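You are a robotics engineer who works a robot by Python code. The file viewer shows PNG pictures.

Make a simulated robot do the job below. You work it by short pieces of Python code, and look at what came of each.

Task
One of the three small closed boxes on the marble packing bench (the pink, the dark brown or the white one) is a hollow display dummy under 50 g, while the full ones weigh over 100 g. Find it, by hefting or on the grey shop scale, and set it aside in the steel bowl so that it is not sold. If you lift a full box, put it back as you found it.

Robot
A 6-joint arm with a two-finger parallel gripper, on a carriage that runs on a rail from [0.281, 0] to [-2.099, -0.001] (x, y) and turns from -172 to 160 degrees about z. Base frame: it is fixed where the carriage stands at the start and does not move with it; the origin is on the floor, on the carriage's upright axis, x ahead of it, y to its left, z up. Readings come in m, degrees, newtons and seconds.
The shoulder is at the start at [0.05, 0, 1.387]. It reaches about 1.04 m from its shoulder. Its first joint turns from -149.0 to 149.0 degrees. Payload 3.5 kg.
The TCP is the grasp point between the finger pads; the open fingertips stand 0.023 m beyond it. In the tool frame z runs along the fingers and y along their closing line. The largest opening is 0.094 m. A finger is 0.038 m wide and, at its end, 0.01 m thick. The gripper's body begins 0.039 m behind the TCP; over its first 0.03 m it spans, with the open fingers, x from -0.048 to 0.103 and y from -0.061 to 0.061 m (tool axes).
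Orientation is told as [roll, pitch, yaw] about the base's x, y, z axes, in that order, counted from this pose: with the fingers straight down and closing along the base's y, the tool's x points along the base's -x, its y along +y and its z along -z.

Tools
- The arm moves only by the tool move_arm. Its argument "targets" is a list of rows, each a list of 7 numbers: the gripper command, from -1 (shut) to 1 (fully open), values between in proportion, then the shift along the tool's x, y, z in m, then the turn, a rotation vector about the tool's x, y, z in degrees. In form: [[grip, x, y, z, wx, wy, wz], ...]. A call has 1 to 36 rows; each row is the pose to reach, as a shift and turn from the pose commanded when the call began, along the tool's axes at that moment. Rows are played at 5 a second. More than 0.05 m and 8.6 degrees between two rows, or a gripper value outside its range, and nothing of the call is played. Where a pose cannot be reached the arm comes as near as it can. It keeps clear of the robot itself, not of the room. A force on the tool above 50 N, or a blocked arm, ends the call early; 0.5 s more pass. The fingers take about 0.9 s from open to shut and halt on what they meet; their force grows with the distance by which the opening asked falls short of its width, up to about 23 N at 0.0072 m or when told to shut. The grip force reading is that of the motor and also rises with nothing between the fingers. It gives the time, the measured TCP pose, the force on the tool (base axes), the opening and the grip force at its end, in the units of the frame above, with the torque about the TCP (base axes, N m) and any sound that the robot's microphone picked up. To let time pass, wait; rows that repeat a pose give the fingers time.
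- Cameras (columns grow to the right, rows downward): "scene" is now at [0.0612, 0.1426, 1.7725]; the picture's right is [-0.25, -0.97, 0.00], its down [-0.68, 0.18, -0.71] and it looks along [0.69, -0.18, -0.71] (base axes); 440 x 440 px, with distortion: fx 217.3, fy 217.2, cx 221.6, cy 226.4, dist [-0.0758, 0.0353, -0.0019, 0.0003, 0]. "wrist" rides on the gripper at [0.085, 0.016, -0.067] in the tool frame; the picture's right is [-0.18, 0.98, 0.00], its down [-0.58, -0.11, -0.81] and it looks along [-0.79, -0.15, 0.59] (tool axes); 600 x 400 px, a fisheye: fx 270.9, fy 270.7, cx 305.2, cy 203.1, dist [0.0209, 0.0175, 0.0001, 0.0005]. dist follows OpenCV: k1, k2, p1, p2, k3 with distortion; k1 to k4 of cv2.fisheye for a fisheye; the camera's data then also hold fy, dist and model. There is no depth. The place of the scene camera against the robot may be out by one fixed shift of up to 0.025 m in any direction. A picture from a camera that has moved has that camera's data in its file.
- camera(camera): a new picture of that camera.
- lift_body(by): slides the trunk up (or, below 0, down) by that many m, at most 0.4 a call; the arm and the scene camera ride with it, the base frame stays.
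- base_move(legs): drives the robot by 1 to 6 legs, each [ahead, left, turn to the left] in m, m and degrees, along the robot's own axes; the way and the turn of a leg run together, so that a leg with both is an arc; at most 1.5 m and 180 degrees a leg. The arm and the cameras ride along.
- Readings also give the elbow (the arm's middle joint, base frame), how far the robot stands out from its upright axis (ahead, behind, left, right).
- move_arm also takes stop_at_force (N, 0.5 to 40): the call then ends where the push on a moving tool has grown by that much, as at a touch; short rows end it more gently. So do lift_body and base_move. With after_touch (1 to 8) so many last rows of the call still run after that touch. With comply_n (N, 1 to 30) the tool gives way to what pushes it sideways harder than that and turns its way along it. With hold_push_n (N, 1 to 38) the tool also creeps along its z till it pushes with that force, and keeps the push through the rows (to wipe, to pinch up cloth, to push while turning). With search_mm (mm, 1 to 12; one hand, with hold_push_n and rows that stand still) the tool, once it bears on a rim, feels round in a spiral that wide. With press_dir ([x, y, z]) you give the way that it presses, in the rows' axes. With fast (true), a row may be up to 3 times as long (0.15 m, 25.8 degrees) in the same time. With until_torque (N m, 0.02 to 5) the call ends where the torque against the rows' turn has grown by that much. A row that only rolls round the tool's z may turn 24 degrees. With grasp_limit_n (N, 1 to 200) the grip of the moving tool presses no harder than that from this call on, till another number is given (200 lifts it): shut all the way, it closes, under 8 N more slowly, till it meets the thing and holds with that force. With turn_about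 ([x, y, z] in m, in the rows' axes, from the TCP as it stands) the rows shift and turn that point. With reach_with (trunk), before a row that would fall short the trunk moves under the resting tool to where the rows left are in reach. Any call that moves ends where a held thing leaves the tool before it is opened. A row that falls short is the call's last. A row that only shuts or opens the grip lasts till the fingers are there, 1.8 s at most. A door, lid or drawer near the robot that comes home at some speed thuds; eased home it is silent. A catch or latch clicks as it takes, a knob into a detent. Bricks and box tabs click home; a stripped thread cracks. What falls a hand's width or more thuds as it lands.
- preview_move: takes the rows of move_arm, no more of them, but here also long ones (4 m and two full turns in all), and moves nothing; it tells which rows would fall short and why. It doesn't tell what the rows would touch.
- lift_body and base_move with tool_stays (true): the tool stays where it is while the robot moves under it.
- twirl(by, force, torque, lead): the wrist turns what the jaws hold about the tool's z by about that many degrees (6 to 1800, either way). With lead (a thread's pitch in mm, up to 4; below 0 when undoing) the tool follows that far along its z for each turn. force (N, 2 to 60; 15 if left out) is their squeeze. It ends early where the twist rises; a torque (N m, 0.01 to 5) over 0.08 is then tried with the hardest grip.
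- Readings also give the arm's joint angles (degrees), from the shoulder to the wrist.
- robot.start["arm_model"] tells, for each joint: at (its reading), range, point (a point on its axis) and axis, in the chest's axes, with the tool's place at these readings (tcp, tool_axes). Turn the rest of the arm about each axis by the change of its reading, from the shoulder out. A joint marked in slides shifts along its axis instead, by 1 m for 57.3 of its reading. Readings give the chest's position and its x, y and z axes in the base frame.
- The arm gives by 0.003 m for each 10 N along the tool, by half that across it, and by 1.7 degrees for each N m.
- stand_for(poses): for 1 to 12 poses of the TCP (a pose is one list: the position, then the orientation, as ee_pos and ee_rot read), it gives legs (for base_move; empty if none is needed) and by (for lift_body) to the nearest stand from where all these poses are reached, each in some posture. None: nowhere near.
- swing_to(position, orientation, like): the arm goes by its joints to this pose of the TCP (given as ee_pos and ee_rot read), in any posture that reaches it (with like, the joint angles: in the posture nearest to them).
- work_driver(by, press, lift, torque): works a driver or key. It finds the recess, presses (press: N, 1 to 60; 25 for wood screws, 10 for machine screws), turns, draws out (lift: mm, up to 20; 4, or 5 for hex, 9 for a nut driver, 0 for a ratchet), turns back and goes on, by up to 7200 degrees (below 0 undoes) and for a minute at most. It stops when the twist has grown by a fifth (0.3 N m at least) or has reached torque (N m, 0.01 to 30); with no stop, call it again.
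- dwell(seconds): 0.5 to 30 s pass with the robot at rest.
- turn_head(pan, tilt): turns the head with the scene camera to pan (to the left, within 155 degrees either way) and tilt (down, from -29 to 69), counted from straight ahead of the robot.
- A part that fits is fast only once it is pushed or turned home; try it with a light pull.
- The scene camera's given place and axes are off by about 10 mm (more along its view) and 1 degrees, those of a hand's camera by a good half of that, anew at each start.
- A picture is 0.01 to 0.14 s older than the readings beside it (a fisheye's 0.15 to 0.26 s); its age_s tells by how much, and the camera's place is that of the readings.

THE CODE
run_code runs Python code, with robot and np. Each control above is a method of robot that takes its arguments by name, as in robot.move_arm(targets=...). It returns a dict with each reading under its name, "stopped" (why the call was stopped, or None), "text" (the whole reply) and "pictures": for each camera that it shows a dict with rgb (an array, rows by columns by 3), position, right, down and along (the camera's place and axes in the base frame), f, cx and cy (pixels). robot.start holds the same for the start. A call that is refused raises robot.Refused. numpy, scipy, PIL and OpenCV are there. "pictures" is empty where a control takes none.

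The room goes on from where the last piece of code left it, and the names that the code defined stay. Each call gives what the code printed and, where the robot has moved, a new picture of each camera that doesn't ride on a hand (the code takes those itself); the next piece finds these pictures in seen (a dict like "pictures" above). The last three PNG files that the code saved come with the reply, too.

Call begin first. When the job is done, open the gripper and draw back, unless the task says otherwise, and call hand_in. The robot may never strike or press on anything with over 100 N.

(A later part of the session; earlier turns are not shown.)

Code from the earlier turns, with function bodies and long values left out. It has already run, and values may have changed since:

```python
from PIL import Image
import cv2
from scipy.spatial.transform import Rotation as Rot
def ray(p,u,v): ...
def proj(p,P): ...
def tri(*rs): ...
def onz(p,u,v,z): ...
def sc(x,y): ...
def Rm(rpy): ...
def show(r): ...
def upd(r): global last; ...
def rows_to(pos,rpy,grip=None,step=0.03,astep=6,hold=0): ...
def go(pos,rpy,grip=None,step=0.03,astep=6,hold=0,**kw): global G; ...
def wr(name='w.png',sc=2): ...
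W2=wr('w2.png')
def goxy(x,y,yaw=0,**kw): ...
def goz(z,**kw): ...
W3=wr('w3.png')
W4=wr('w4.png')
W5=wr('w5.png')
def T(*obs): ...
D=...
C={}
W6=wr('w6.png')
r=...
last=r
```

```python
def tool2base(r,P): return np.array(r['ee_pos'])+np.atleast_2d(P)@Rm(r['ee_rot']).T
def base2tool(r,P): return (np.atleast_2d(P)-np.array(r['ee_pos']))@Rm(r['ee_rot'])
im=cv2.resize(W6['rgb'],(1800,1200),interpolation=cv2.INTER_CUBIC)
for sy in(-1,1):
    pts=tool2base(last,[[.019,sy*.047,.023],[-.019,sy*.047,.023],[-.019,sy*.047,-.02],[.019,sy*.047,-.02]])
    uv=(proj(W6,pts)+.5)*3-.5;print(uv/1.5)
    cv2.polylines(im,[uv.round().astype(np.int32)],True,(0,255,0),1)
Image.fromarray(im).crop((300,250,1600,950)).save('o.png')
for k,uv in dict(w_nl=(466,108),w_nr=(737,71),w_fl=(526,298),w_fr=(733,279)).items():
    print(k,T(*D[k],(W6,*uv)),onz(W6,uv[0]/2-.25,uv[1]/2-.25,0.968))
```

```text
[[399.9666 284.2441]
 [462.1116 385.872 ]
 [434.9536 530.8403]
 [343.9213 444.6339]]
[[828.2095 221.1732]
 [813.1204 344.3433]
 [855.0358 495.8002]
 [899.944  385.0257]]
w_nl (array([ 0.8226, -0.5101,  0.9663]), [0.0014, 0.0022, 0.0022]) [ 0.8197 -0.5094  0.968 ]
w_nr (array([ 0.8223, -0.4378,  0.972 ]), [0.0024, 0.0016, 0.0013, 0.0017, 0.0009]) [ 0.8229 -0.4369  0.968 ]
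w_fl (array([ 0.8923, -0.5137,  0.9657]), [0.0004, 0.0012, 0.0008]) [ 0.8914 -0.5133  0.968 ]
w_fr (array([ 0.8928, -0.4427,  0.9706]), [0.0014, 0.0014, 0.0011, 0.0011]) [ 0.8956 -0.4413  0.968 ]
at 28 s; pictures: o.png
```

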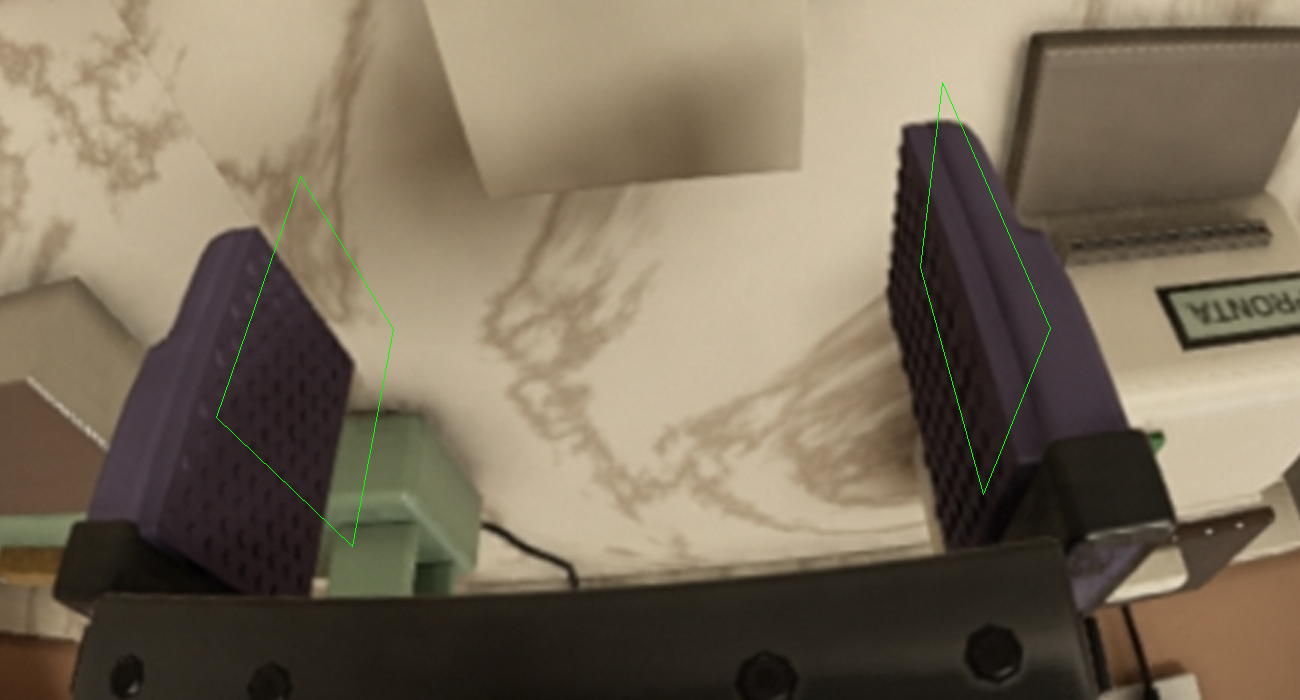

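```python
CAL=[(W6,dict(last))]
goz(1.09)
for x,y,yaw in [(0.80,-0.46,0),(0.80,-0.42,45),(0.80,-0.40,80),(0.80,-0.50,-45),(0.80,-0.52,-80),(0.76,-0.46,0)]:
    goxy(x,y,yaw,hold=2);robot.dwell(seconds=0.5)
    CAL.append((wr('c%d.png'%len(CAL)),dict(last)))
Image.fromarray(np.vstack([np.hstack([c[0]['rgb'] for c in CAL[1:4]]),np.hstack([c[0]['rgb'] for c in CAL[4:7]])])).save('m.png')
```

```text
{'stopped': None, 't': 29.2, 'ee_pos': [0.8572, -0.4755, 1.0917], 'ee_rot': [0.1, 0.5, 0.0], 'ft_force': [-0.3, 0.8, -0.2], 'ft_torque': [0.02, -0.02, 0.01], 'gripper_width': 0.0941, 'grasp_force': 0.1, 'joint angles': [37.1, 0.0, 11.2, 11.2, -0.2, -90.5, -37.1], 'trunk travel left (down, up)': [-0.787, 0.183], 'robot x, y, heading': [0.1798, 0.0002, -0.1]}
{'stopped': None, 't': 30.3, 'ee_pos': [0.8, -0.4613, 1.0898], 'ee_rot': [0.1, 0.0, 0.0], 'ft_force': [-0.2, 1.0, 0.0], 'ft_torque': [-0.02, 0.01, 0.0], 'gripper_width': 0.0941, 'grasp_force': 0.1, 'joint angles': [39.0, 0.0, 9.6, 9.6, 0.0, -90.1, -39.0], 'trunk travel left (down, up)': [-0.787, 0.183], 'robot x, y, heading': [0.1798, 0.0002, -0.1]}
{'stopped': None, 't': 32.9, 'ee_pos': [0.8009, -0.4189, 1.0904], 'ee_rot': [-0.1, 0.1, 45.1], 'ft_force': [0.4, -0.4, -0.3], 'ft_torque': [-0.02, -0.01, 0.0], 'gripper_width': 0.0941, 'grasp_force': 0.1, 'joint angles': [36.3, 0.0, 8.8, 8.8, -0.1, -89.9, -81.3], 'trunk travel left (down, up)': [-0.787, 0.183], 'robot x, y, heading': [0.1798, 0.0002, -0.1]}
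{'stopped': None, 't': 35.5, 'ee_pos': [0.8, -0.3993, 1.0888], 'ee_rot': [0.0, 0.3, 79.6], 'ft_force': [0.4, 0.8, -0.5], 'ft_torque': [0.0, 0.03, -0.02], 'gripper_width': 0.0941, 'grasp_force': 0.1, 'joint angles': [35.0, 0.0, 8.5, 8.5, -0.1, -89.9, -114.8], 'trunk travel left (down, up)': [-0.787, 0.183], 'robot x, y, heading': [0.1798, 0.0002, -0.1]}
{'stopped': None, 't': 40.9, 'ee_pos': [0.8, -0.5023, 1.0888], 'ee_rot': [0.3, 0.3, -44.6], 'ft_force': [0.2, -0.2, -0.1], 'ft_torque': [0.01, 0.03, -0.03], 'gripper_width': 0.0941, 'grasp_force': 0.1, 'joint angles': [41.4, 0.0, 10.3, 10.3, 0.2, -90.2, 3.3], 'trunk travel left (down, up)': [-0.787, 0.183], 'robot x, y, heading': [0.1798, 0.0002, -0.1]}
{'stopped': None, 't': 43.0, 'ee_pos': [0.7991, -0.518, 1.0891], 'ee_rot': [0.2, -0.3, -80.1], 'ft_force': [0.9, 0.2, 0.1], 'ft_torque': [0.01, 0.02, -0.02], 'gripper_width': 0.0941, 'grasp_force': 0.1, 'joint angles': [42.3, 0.0, 10.6, 10.6, 0.0, -89.7, 37.9], 'trunk travel left (down, up)': [-0.787, 0.183], 'robot x, y, heading': [0.1798, 0.0002, -0.1]}
{'stopped': None, 't': 46.8, 'ee_pos': [0.7599, -0.4606, 1.0899], 'ee_rot': [-0.1, 0.3, 0.0], 'ft_force': [-0.4, -0.4, -0.8], 'ft_torque': [0.02, -0.01, -0.01], 'gripper_width': 0.0941, 'grasp_force': 0.1, 'joint angles': [40.9, 0.0, 8.7, 8.7, -0.2, -90.1, -40.9], 'trunk travel left (down, up)': [-0.787, 0.183], 'robot x, y, heading': [0.1798, 0.0002, -0.1]}
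at 47 s; pictures: scene, c5.png, c6.png, m.png
```

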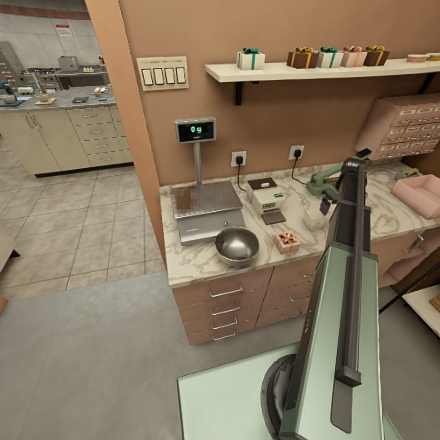

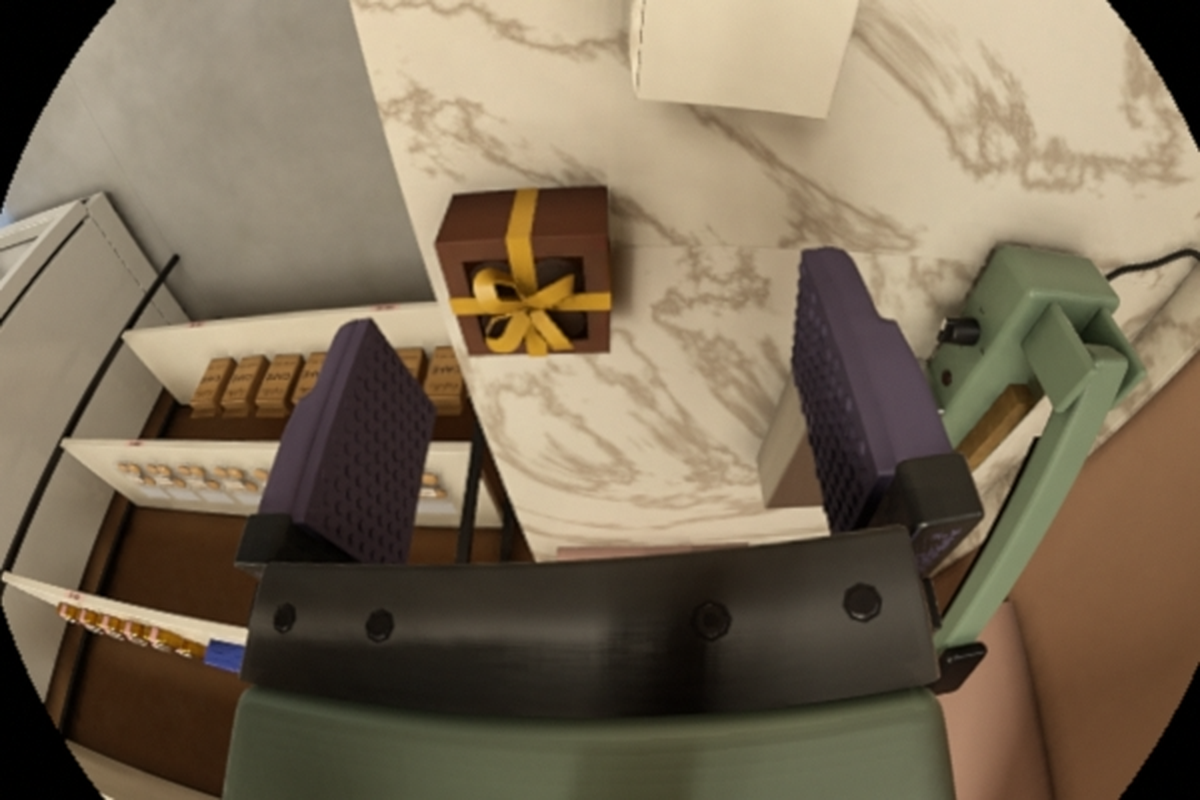

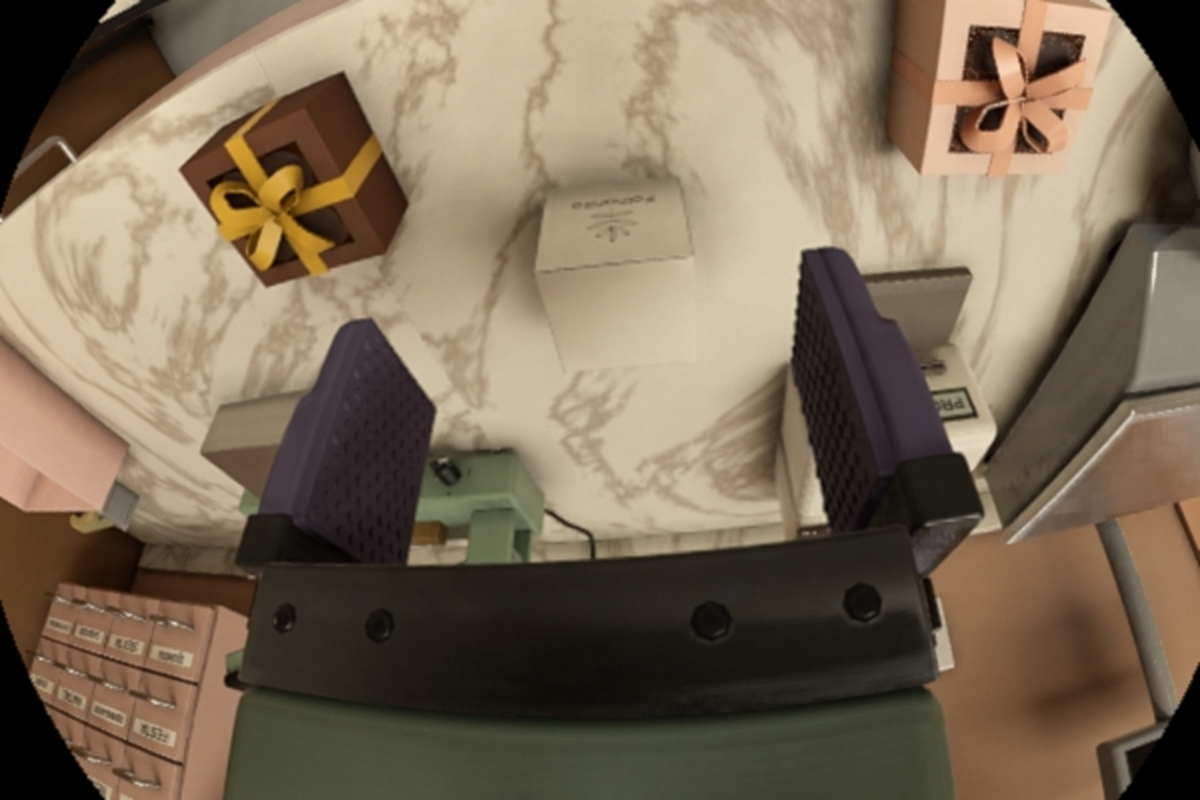

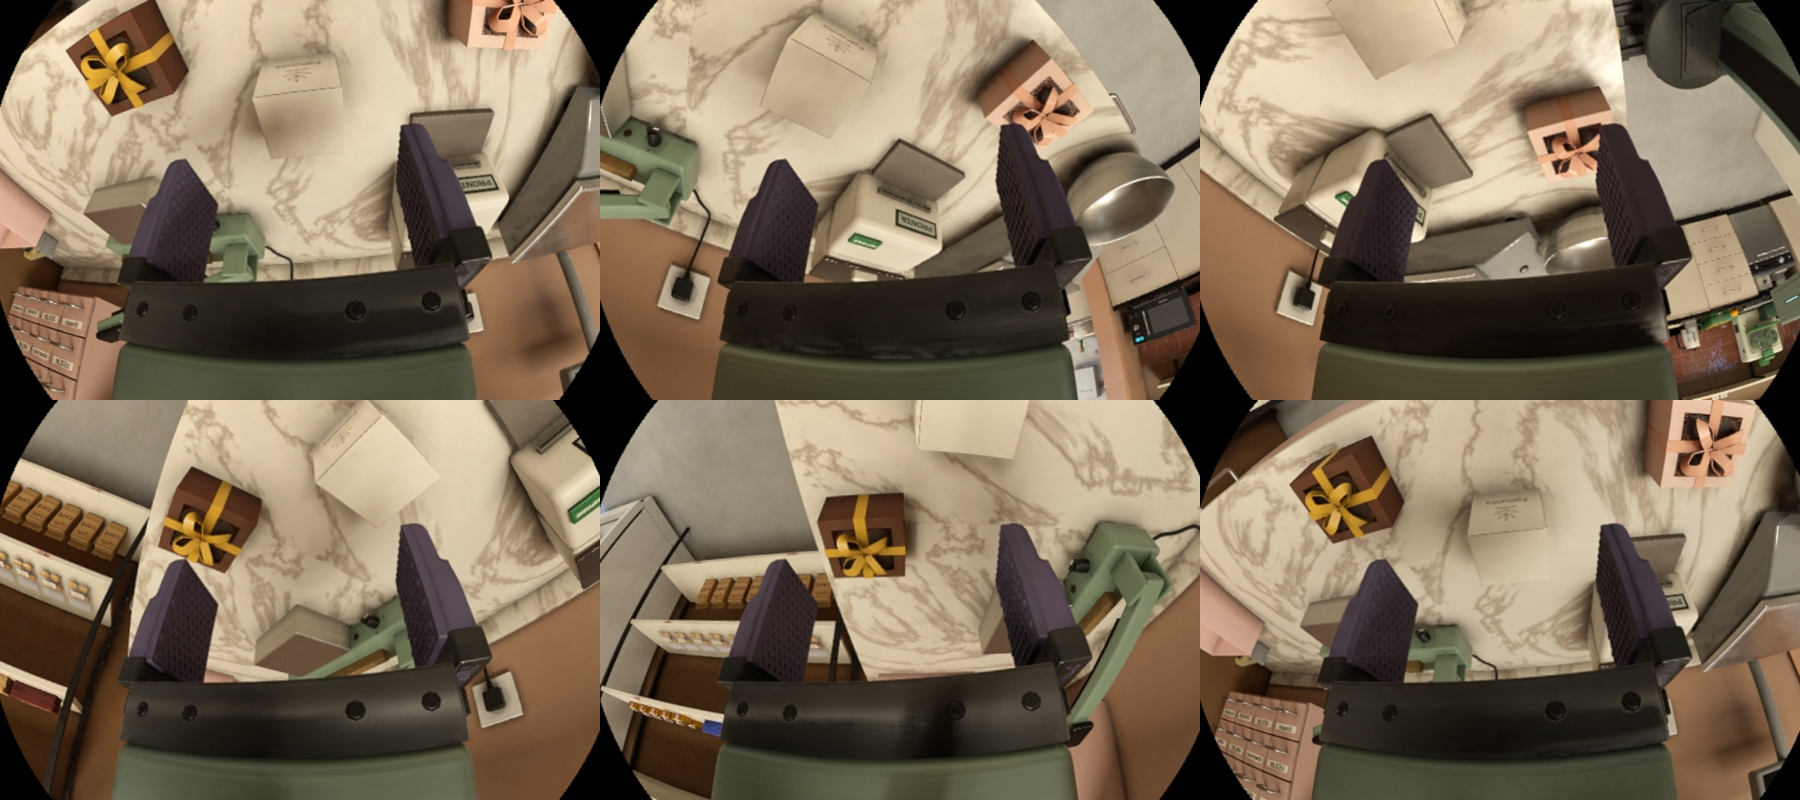

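```python
from scipy.optimize import least_squares
views=[W2,W3,W4,W5]+[c[0] for c in CAL]
# mask of hand in the wrist picture
mask=np.full((400,600),255,np.uint8)
for poly in ([(110,400),(115,255),(150,190),(175,153),(192,155),(224,203),(212,278),(410,262),(390,180),(397,118),(425,120),(455,160),(490,225),(495,270),(480,400)],):
    cv2.fillPoly(mask,[np.array(poly,np.int32)],0)
mask[262:]=0
cv2.circle(m2:=np.zeros((400,600),np.uint8),(305,203),300,255,-1);mask&=m2
xs=np.arange(0.68,1.15,0.001);ys=np.arange(-0.85,-0.1,0.001)
def ortho(p,z=0.9,xs=xs,ys=ys):
    X,Y=np.meshgrid(xs,ys,indexing='ij')
    uv=proj(p,np.stack([X.ravel(),Y.ravel(),np.full(X.size,z)],1)).reshape(*X.shape,2).astype(np.float32)
    return cv2.remap(p['rgb'],uv[...,0],uv[...,1],cv2.INTER_CUBIC),cv2.remap(mask,uv[...,0],uv[...,1],cv2.INTER_NEAREST),uv
O=[ortho(p) for p in views]
M=[]
gs=[cv2.GaussianBlur(cv2.cvtColor(o[0],cv2.COLOR_RGB2GRAY).astype(np.float32),(0,0),1) for o in O]
gs=[g-cv2.GaussianBlur(g,(0,0),8) for g in gs]
h=18;sr=16
for i in range(len(views)):
    mi=cv2.erode(O[i][1],np.ones((2*h+1,2*h+1),np.uint8),borderValue=0)
    pts=cv2.goodFeaturesToTrack(gs[i],150,0.001,20,mask=mi,blockSize=15)
    for j in range(i+1,len(views)):
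        mj=cv2.erode(O[j][1],np.ones((2*h+11,2*h+11),np.uint8),borderValue=0)
        for c,r_ in pts.reshape(-1,2).astype(int):
            if min(c,r_)<h+sr or r_>=len(xs)-h-sr or c>=len(ys)-h-sr or not mj[r_,c]: continue
            t=gs[i][r_-h:r_+h+1,c-h:c+h+1];sarea=gs[j][r_-h-sr:r_+h+sr+1,c-h-sr:c+h+sr+1]
            if t.std()>14: continue
            res=cv2.matchTemplate(sarea,t,cv2.TM_CCOEFF_NORMED);_,mx,_,(a,b)=cv2.minMaxLoc(res)
            if mx<0.88 or a in(0,2*sr) or b in (0,2*sr): continue
            da=0.5*(res[b,a-1]-res[b,a+1])/(res[b,a-1]-2*mx+res[b,a+1]);db=0.5*(res[b-1,a]-res[b+1,a])/(res[b-1,a]-2*mx+res[b+1,a])
            Pi=np.array([xs[r_],ys[c],.9]);Pj=Pi+np.array([b+db-sr,a+da-sr,0])*.001
            di=Pi-views[i]['position'];dj=Pj-views[j]['position']
            M.append((i,j,di/np.linalg.norm(di),dj/np.linalg.norm(dj)))
print(len(M),np.bincount([m[0] for m in M]+[m[1] for m in M]))
CR=np.array([np.stack([p['right'],p['down'],p['along']],1) for p in views]);CP=np.array([p['position'] for p in views])
I=np.array([m[0] for m in M]);J=np.array([m[1] for m in M])
ci=np.einsum('nji,nj->ni',CR[I],np.array([m[2] for m in M]));cj=np.einsum('nji,nj->ni',CR[J],np.array([m[3] for m in M]))
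def resid(x,zfix=None):
    dR=Rot.from_rotvec(x[3:6]).as_matrix();z=x[6]
    def hit(I,c):
        o=CP[I]+CR[I]@x[:3];d=np.einsum('nij,nj->ni',CR[I],c@dR.T)
        return (o+d*((z-o[:,2])/d[:,2])[:,None])[:,:2]
    return np.r_[(hit(I,ci)-hit(J,cj)).ravel()*1000,x[:3]/0.005,x[3:6]/0.01]
x0=np.r_[np.zeros(6),.9]
print('before',np.median(abs(resid(x0))))
sol=least_squares(resid,x0,loss='soft_l1',f_scale=1,x_scale=0.01)
print(sol.x[:3],np.degrees(sol.x[3:6]),sol.x[6],np.median(abs(sol.fun)))
Rt=Rm(CAL[0][1]['ee_rot'])
print('delta in tool',Rt.T@CR[4]@sol.x[:3])
def fix(p,x=None):
    x=sol.x if x is None else x
    R=np.stack([p['right'],p['down'],p['along']],1);q=dict(p)
    q['position']=p['position']+R@x[:3];R2=R@Rot.from_rotvec(x[3:6]).as_matrix()
    q['right'],q['down'],q['along']=R2.T;return q
im=cv2.resize(W6['rgb'],(1800,1200),interpolation=cv2.INTER_CUBIC)
for sy in(-1,1):
    pts=tool2base(CAL[0][1],[[.019,sy*.047,.023],[-.019,sy*.047,.023],[-.019,sy*.047,-.02],[.019,sy*.047,-.02]])
    uv=(proj(fix(W6),pts)+.5)*3-.5
    cv2.polylines(im,[uv.round().astype(np.int32)],True,(0,255,0),1)
Image.fromarray(im).crop((300,250,1600,950)).save('o.png')
```

```text
1347 [264 289 285 199 245 331 216 153 196 196 320]
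before 2.9695565889626407
[ 0.0077 -0.0028 -0.0045] [-0.3578 -0.4083  0.2869] 0.9054654900838035 0.974914694918172
delta in tool [ 0.0038  0.0086 -0.0004]
at 47 s; pictures: o.png
```

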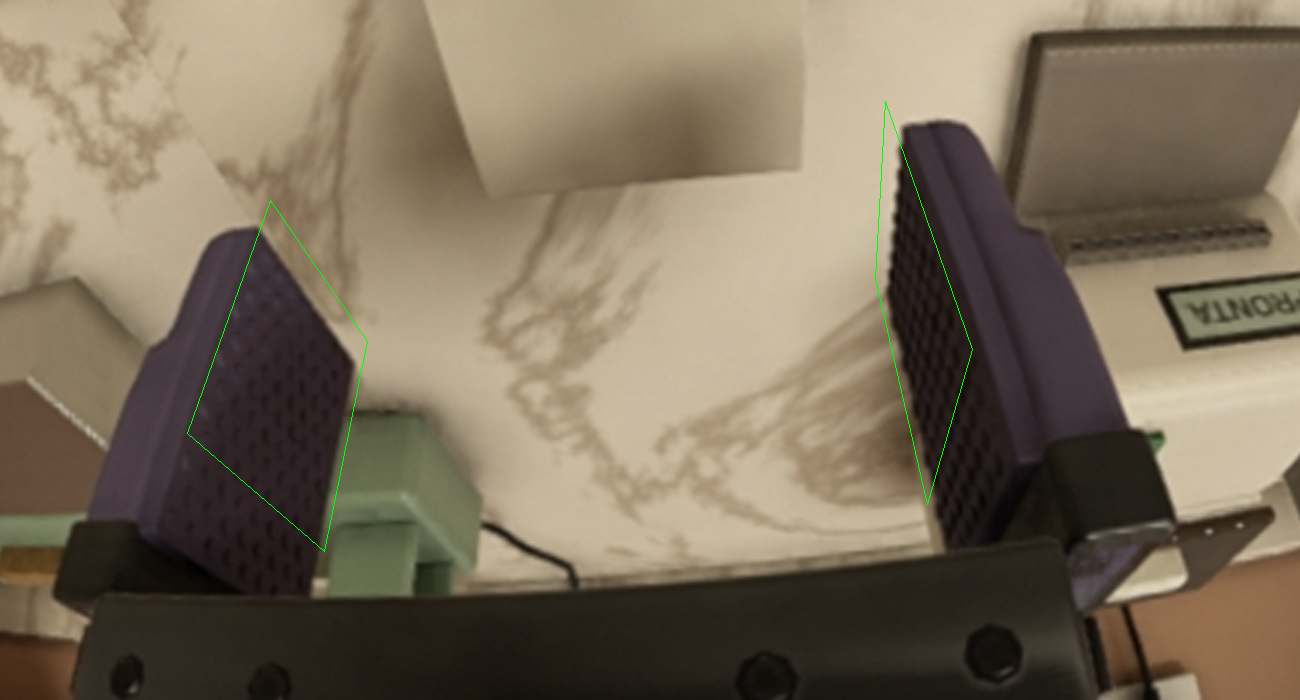

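```python
sol.x[:3]+=CR[4].T@Rt@np.array([0,0,0.004])
def T(*obs): return tri(*[ray(fix(p),(u+.5)/2-.5,(v+.5)/2-.5) for p,u,v in obs])
c5,c6=CAL[5][0],CAL[6][0]
D['w_nl']+= [(W6,466,108),(c6,535,272),(c5,641,98)];D['w_nr']+=[(W6,737,71),(c6,693,256)];D['w_fl']+=[(W6,526,298),(c6,565,372),(c5,825,118)];D['w_fr']+=[(W6,733,279),(c6,695,360)]
D['b_nl']+=[(c6,180,170),(c5,469,354)];D['b_fl']+=[(c6,267,287),(c5,610,352)];D['b_fr']+=[(c6,384,254),(c5,607,233)]
D['b_nr']=[(W4,709,123),(c5,435,243),(c6,306,110)]
D['p_fl']+=[(c6,922,174)];D['p_fr']+=[(c6,1061,173)]
for k,v in D.items():
    C[k],e=T(*v);print(k,C[k],e)
for b in 'pbw':
    P=np.array([C[b+'_'+k] for k in('nl','nr','fl','fr')])
    u=(P[2]+P[3]-P[0]-P[1])/2;v=(P[1]+P[3]-P[0]-P[2])/2
    print(b,P.mean(0),np.linalg.norm(u[:2]),np.linalg.norm(v[:2]),np.degrees(np.arctan2(u[1],u[0])),np.degrees(np.arctan2(-v[0],v[1])))
xs2=np.arange(0.66,1.0,0.0005);ys2=np.arange(-0.72,0.1,0.0005)
Image.fromarray(np.vstack([ortho(fix(W5),0.945,xs2,ys2)[0][::-1,::-1],ortho(fix(W4),0.945,xs2,ys2)[0][::-1,::-1]])).save('o.png')
```

```text
p_nl [ 0.7205 -0.32    0.9454] [0.0007, 0.0021, 0.0017, 0.0015]
p_nr [ 0.7222 -0.2361  0.9417] [0.0009, 0.0012, 0.0011, 0.0009]
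p_fl [ 0.8027 -0.3206  0.9461] [0.0006, 0.0017, 0.0014, 0.0005, 0.0015]
p_fr [ 0.8026 -0.2378  0.9463] [0.0009, 0.003, 0.0014, 0.0027, 0.0007]
p_bnl [ 0.7197 -0.321   0.9036] [0.0011, 0.0021, 0.0014]
p_bnr [ 0.7223 -0.2373  0.8966] [0.0003, 0.0003]
b_nl [ 0.7197 -0.6602  0.9465] [0.0005, 0.0028, 0.0001, 0.0022, 0.0012, 0.0008]
b_fl [ 0.8023 -0.6616  0.9458] [0.0009, 0.0019, 0.0006, 0.0008, 0.0006, 0.0005]
b_fr [ 0.8023 -0.5785  0.9458] [0.0017, 0.003, 0.0004, 0.0015, 0.0009, 0.0015]
b_bnr [ 0.7202 -0.5786  0.9025] [0.0012, 0.0027, 0.0004, 0.0023]
w_nl [ 0.8176 -0.5019  0.966 ] [0.0025, 0.0021, 0.0017, 0.0007, 0.0004]
w_nr [ 0.8193 -0.4313  0.97  ] [0.0025, 0.0017, 0.0009, 0.0003, 0.0018, 0.0008]
w_fl [ 0.8859 -0.5058  0.967 ] [0.0013, 0.0013, 0.0008, 0.0005, 0.0004]
w_fr [ 0.8881 -0.4362  0.9699] [0.002, 0.0016, 0.0013, 0.0016, 0.0009]
w_bnr [ 0.8202 -0.4334  0.9017] [0.0013, 0.0018, 0.0011, 0.001]
w_bnl [ 0.8103 -0.5016  0.9088] [0.0003, 0.0003]
b_nr [ 0.7193 -0.5777  0.9451] [0.0011, 0.0007, 0.0003]
p [ 0.762  -0.2786  0.9449] 0.08130172637969499 0.08337650025636395 -0.8059955149139072 -0.55888716927926
b [ 0.7609 -0.6195  0.9458] 0.0828148305670218 0.08283052813530736 -0.7909857651394991 0.18899314823301536
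w [ 0.8527 -0.4688  0.9682] 0.06867357461444058 0.07013454058331767 -3.6878800453628076 -1.5806607100452255
at 47 s; pictures: o.png
```

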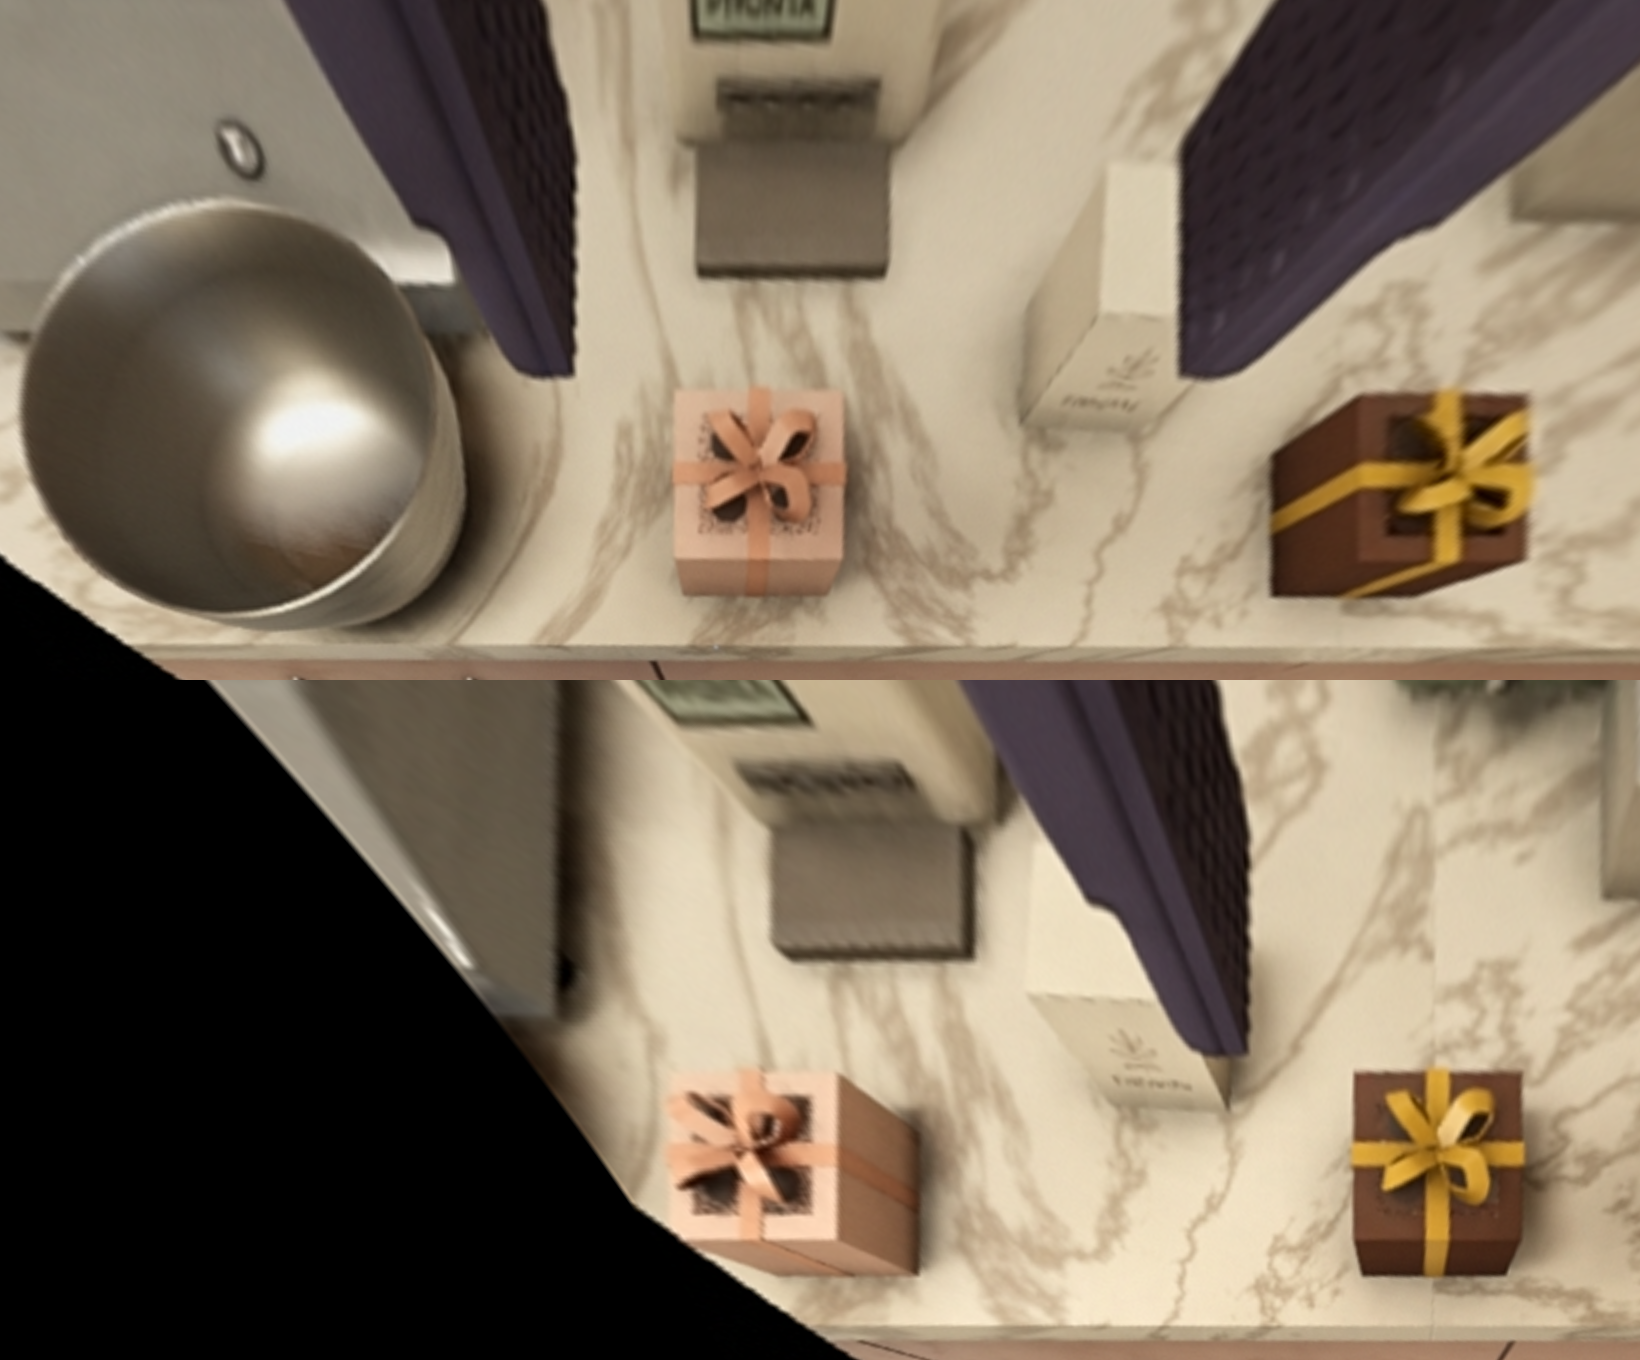

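```python
def fine(x,y,yaw,n=2):
    for i in range(n):
        if np.hypot(last['ee_pos'][0]-x,last['ee_pos'][1]-y)<0.0012 and abs(last['ee_rot'][2]-yaw)<0.6 and max(map(abs,last['ee_rot'][:2]))<0.7: break
        goxy(x,y,yaw,hold=2)
def weigh(t=15):
    global last
    r=robot.dwell(seconds=t);last=r;print('mean force',r['mean force'],'width',r['gripper_width'],'pos',r['ee_pos']);return r['mean force'][2]
fine(0.853,-0.469,-3)
goz(1.01)
fine(0.853,-0.469,-3)
wr('w1.png')
goz(0.948,stop_at_force=6)
wr('w2.png')
f0=weigh(20)
```

```text
{'stopped': None, 't': 48.6, 'ee_pos': [0.8552, -0.47, 1.09], 'ee_rot': [0.3, 0.0, -2.8], 'ft_force': [0.2, -0.5, 0.3], 'ft_torque': [0.02, 0.0, 0.01], 'gripper_width': 0.0941, 'grasp_force': 0.0, 'joint angles': [37.0, 0.0, 10.9, 10.9, 0.1, -90.1, -34.2], 'trunk travel left (down, up)': [-0.787, 0.183], 'robot x, y, heading': [0.1798, 0.0002, -0.1]}
{'stopped': None, 't': 49.3, 'ee_pos': [0.8512, -0.4693, 1.0895], 'ee_rot': [0.1, 0.0, -3.3], 'ft_force': [-0.4, -0.2, -0.2], 'ft_torque': [-0.01, 0.02, 0.04], 'gripper_width': 0.0941, 'grasp_force': 0.1, 'joint angles': [37.1, 0.0, 10.8, 10.8, 0.2, -90.1, -33.8], 'trunk travel left (down, up)': [-0.787, 0.183], 'robot x, y, heading': [0.1798, 0.0002, -0.1]}
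{'stopped': None, 't': 50.8, 'ee_pos': [0.8516, -0.4694, 1.0101], 'ee_rot': [0.1, 0.0, -3.3], 'ft_force': [0.0, -0.8, -0.1], 'ft_torque': [0.01, -0.01, 0.0], 'gripper_width': 0.0941, 'grasp_force': 0.0, 'joint angles': [37.1, 0.0, 10.8, 10.8, 0.2, -90.1, -33.8], 'trunk travel left (down, up)': [-0.707, 0.263], 'robot x, y, heading': [0.1798, 0.0002, -0.1]}
{'stopped': None, 't': 51.4, 'ee_pos': [0.8534, -0.4694, 1.0101], 'ee_rot': [-0.4, 0.1, -2.7], 'ft_force': [-0.8, 0.3, 0.1], 'ft_torque': [-0.01, -0.03, 0.0], 'gripper_width': 0.0941, 'grasp_force': 0.1, 'joint angles': [36.9, 0.0, 10.9, 10.9, -0.3, -89.9, -34.1], 'trunk travel left (down, up)': [-0.707, 0.263], 'robot x, y, heading': [0.1798, 0.0002, -0.1]}
{'stopped': 'the force on the tool changed by as much as was asked; the commanded pose is now the measured one', 't': 53.6, 'ee_pos': [0.853, -0.4676, 0.9914], 'ee_rot': [-0.6, 0.0, -2.8], 'ft_force': [-0.4, 0.4, 0.0], 'ft_torque': [-0.01, -0.02, 0.01], 'gripper_width': 0.0941, 'grasp_force': 0.0, 'joint angles': [36.8, 0.0, 10.8, 10.8, -0.5, -89.7, -34.0], 'trunk travel left (down, up)': [-0.689, 0.281], 'robot x, y, heading': [0.1798, 0.0002, -0.1]}
mean force [0.29, 0.1, 1.05] width 0.0941 pos [0.8533, -0.4678, 0.9912]
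at 74 s; pictures: scene, w1.png, w2.png
```

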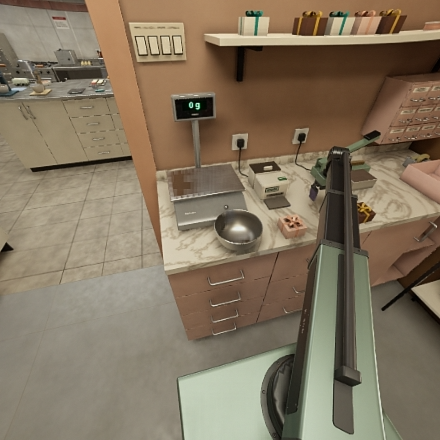

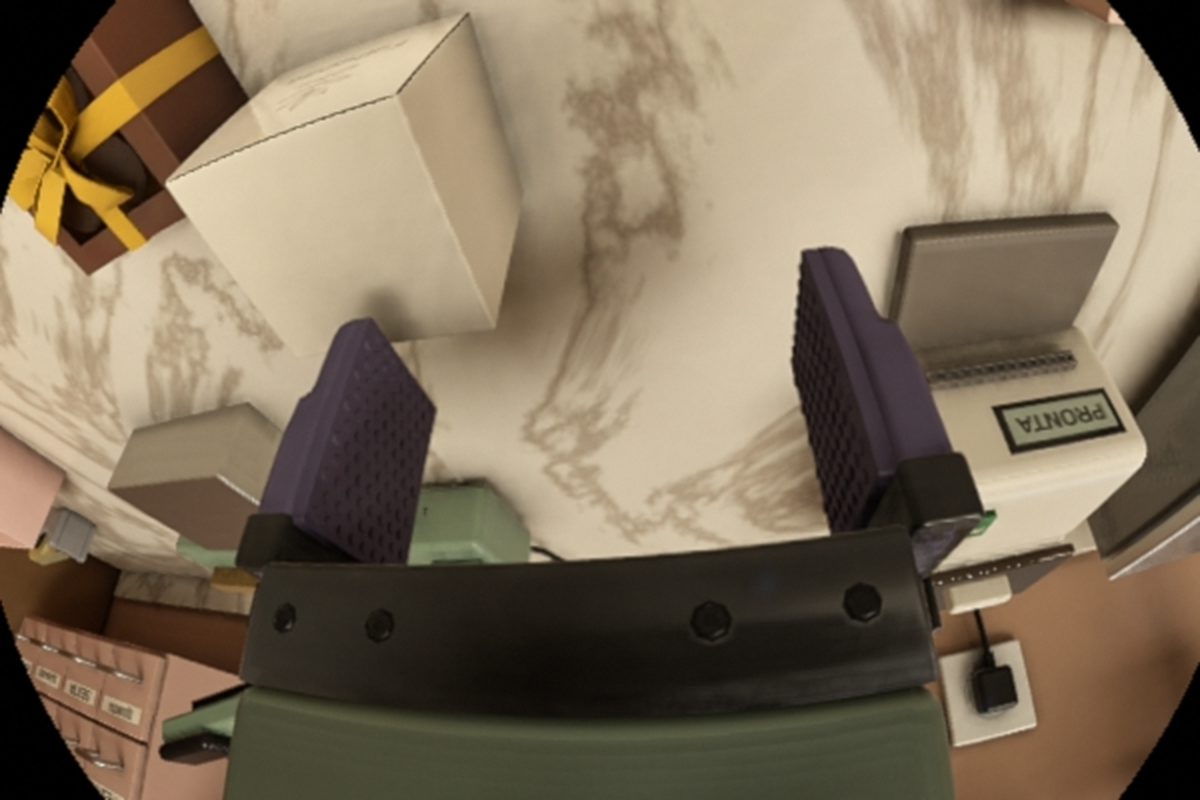

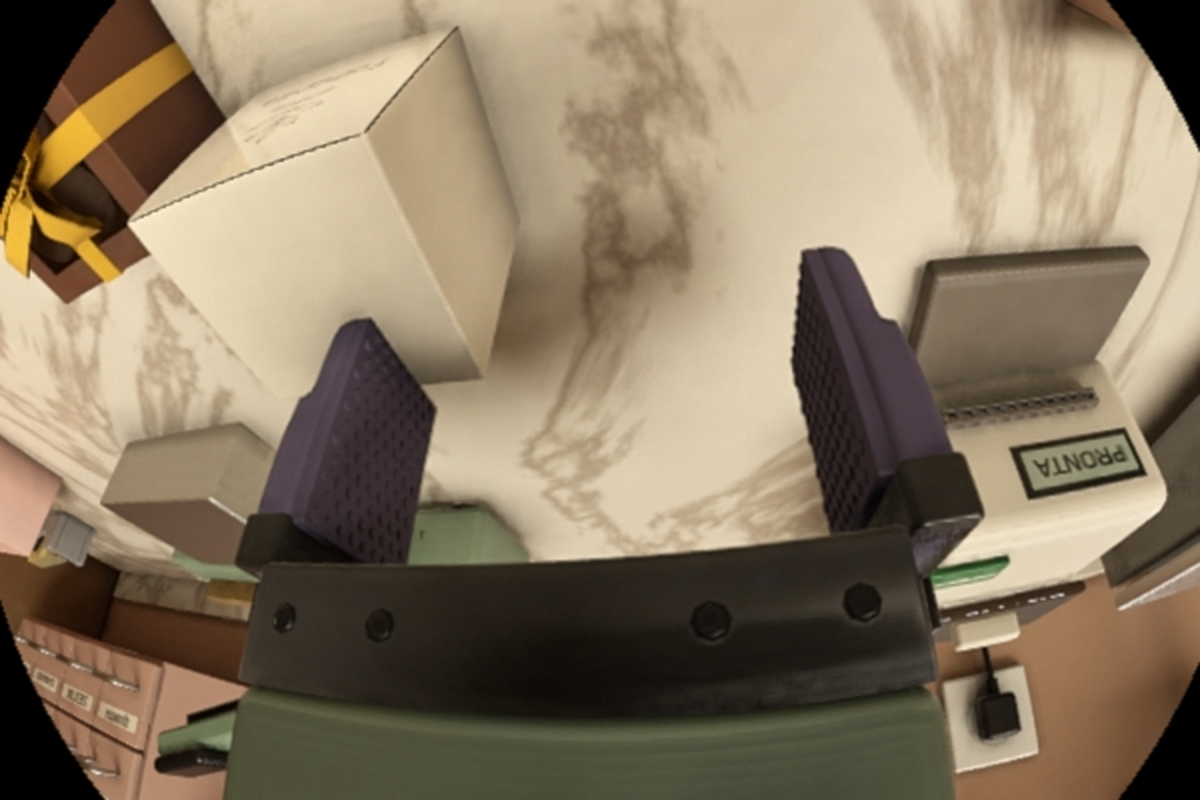

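```python
goz(1.09)
goxy(0.76,-0.46,0,hold=2);robot.dwell(seconds=0.5)
V1=wr('w1.png')
goxy(0.78,-0.54,0,hold=2);robot.dwell(seconds=0.5)
V2=wr('w2.png')
Image.fromarray(np.vstack([ortho(fix(c6),0.968,xs2,ys2)[0][::-1,::-1],ortho(fix(V1),0.968,xs2,ys2)[0][::-1,::-1]])).save('o.png')
```

```text
{'stopped': None, 't': 75.3, 'ee_pos': [0.852, -0.4688, 1.0915], 'ee_rot': [-0.3, 0.0, -2.9], 'ft_force': [-0.7, 1.1, -0.3], 'ft_torque': [-0.05, 0.02, 0.02], 'gripper_width': 0.0941, 'grasp_force': 0.1, 'joint angles': [36.9, 0.0, 10.9, 10.9, -0.3, -89.9, -34.1], 'trunk travel left (down, up)': [-0.788, 0.182], 'robot x, y, heading': [0.1798, 0.0002, -0.1]}
{'stopped': None, 't': 76.7, 'ee_pos': [0.7615, -0.4606, 1.0913], 'ee_rot': [-0.3, 0.3, 0.0], 'ft_force': [0.0, 0.2, 0.1], 'ft_torque': [0.0, -0.02, 0.02], 'gripper_width': 0.0941, 'grasp_force': 0.0, 'joint angles': [40.8, 0.0, 8.7, 8.7, -0.4, -90.1, -40.8], 'trunk travel left (down, up)': [-0.788, 0.182], 'robot x, y, heading': [0.1798, 0.0002, -0.1]}
{'stopped': None, 't': 78.4, 'ee_pos': [0.7798, -0.5375, 1.0916], 'ee_rot': [0.2, -0.4, 0.0], 'ft_force': [0.0, -0.4, 0.6], 'ft_torque': [0.03, 0.0, 0.01], 'gripper_width': 0.0941, 'grasp_force': 0.1, 'joint angles': [44.4, 0.0, 10.6, 10.6, 0.3, -89.9, -44.4], 'trunk travel left (down, up)': [-0.788, 0.182], 'robot x, y, heading': [0.1798, 0.0001, -0.1]}
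at 79 s; pictures: scene, w1.png, w2.png, o.png
```

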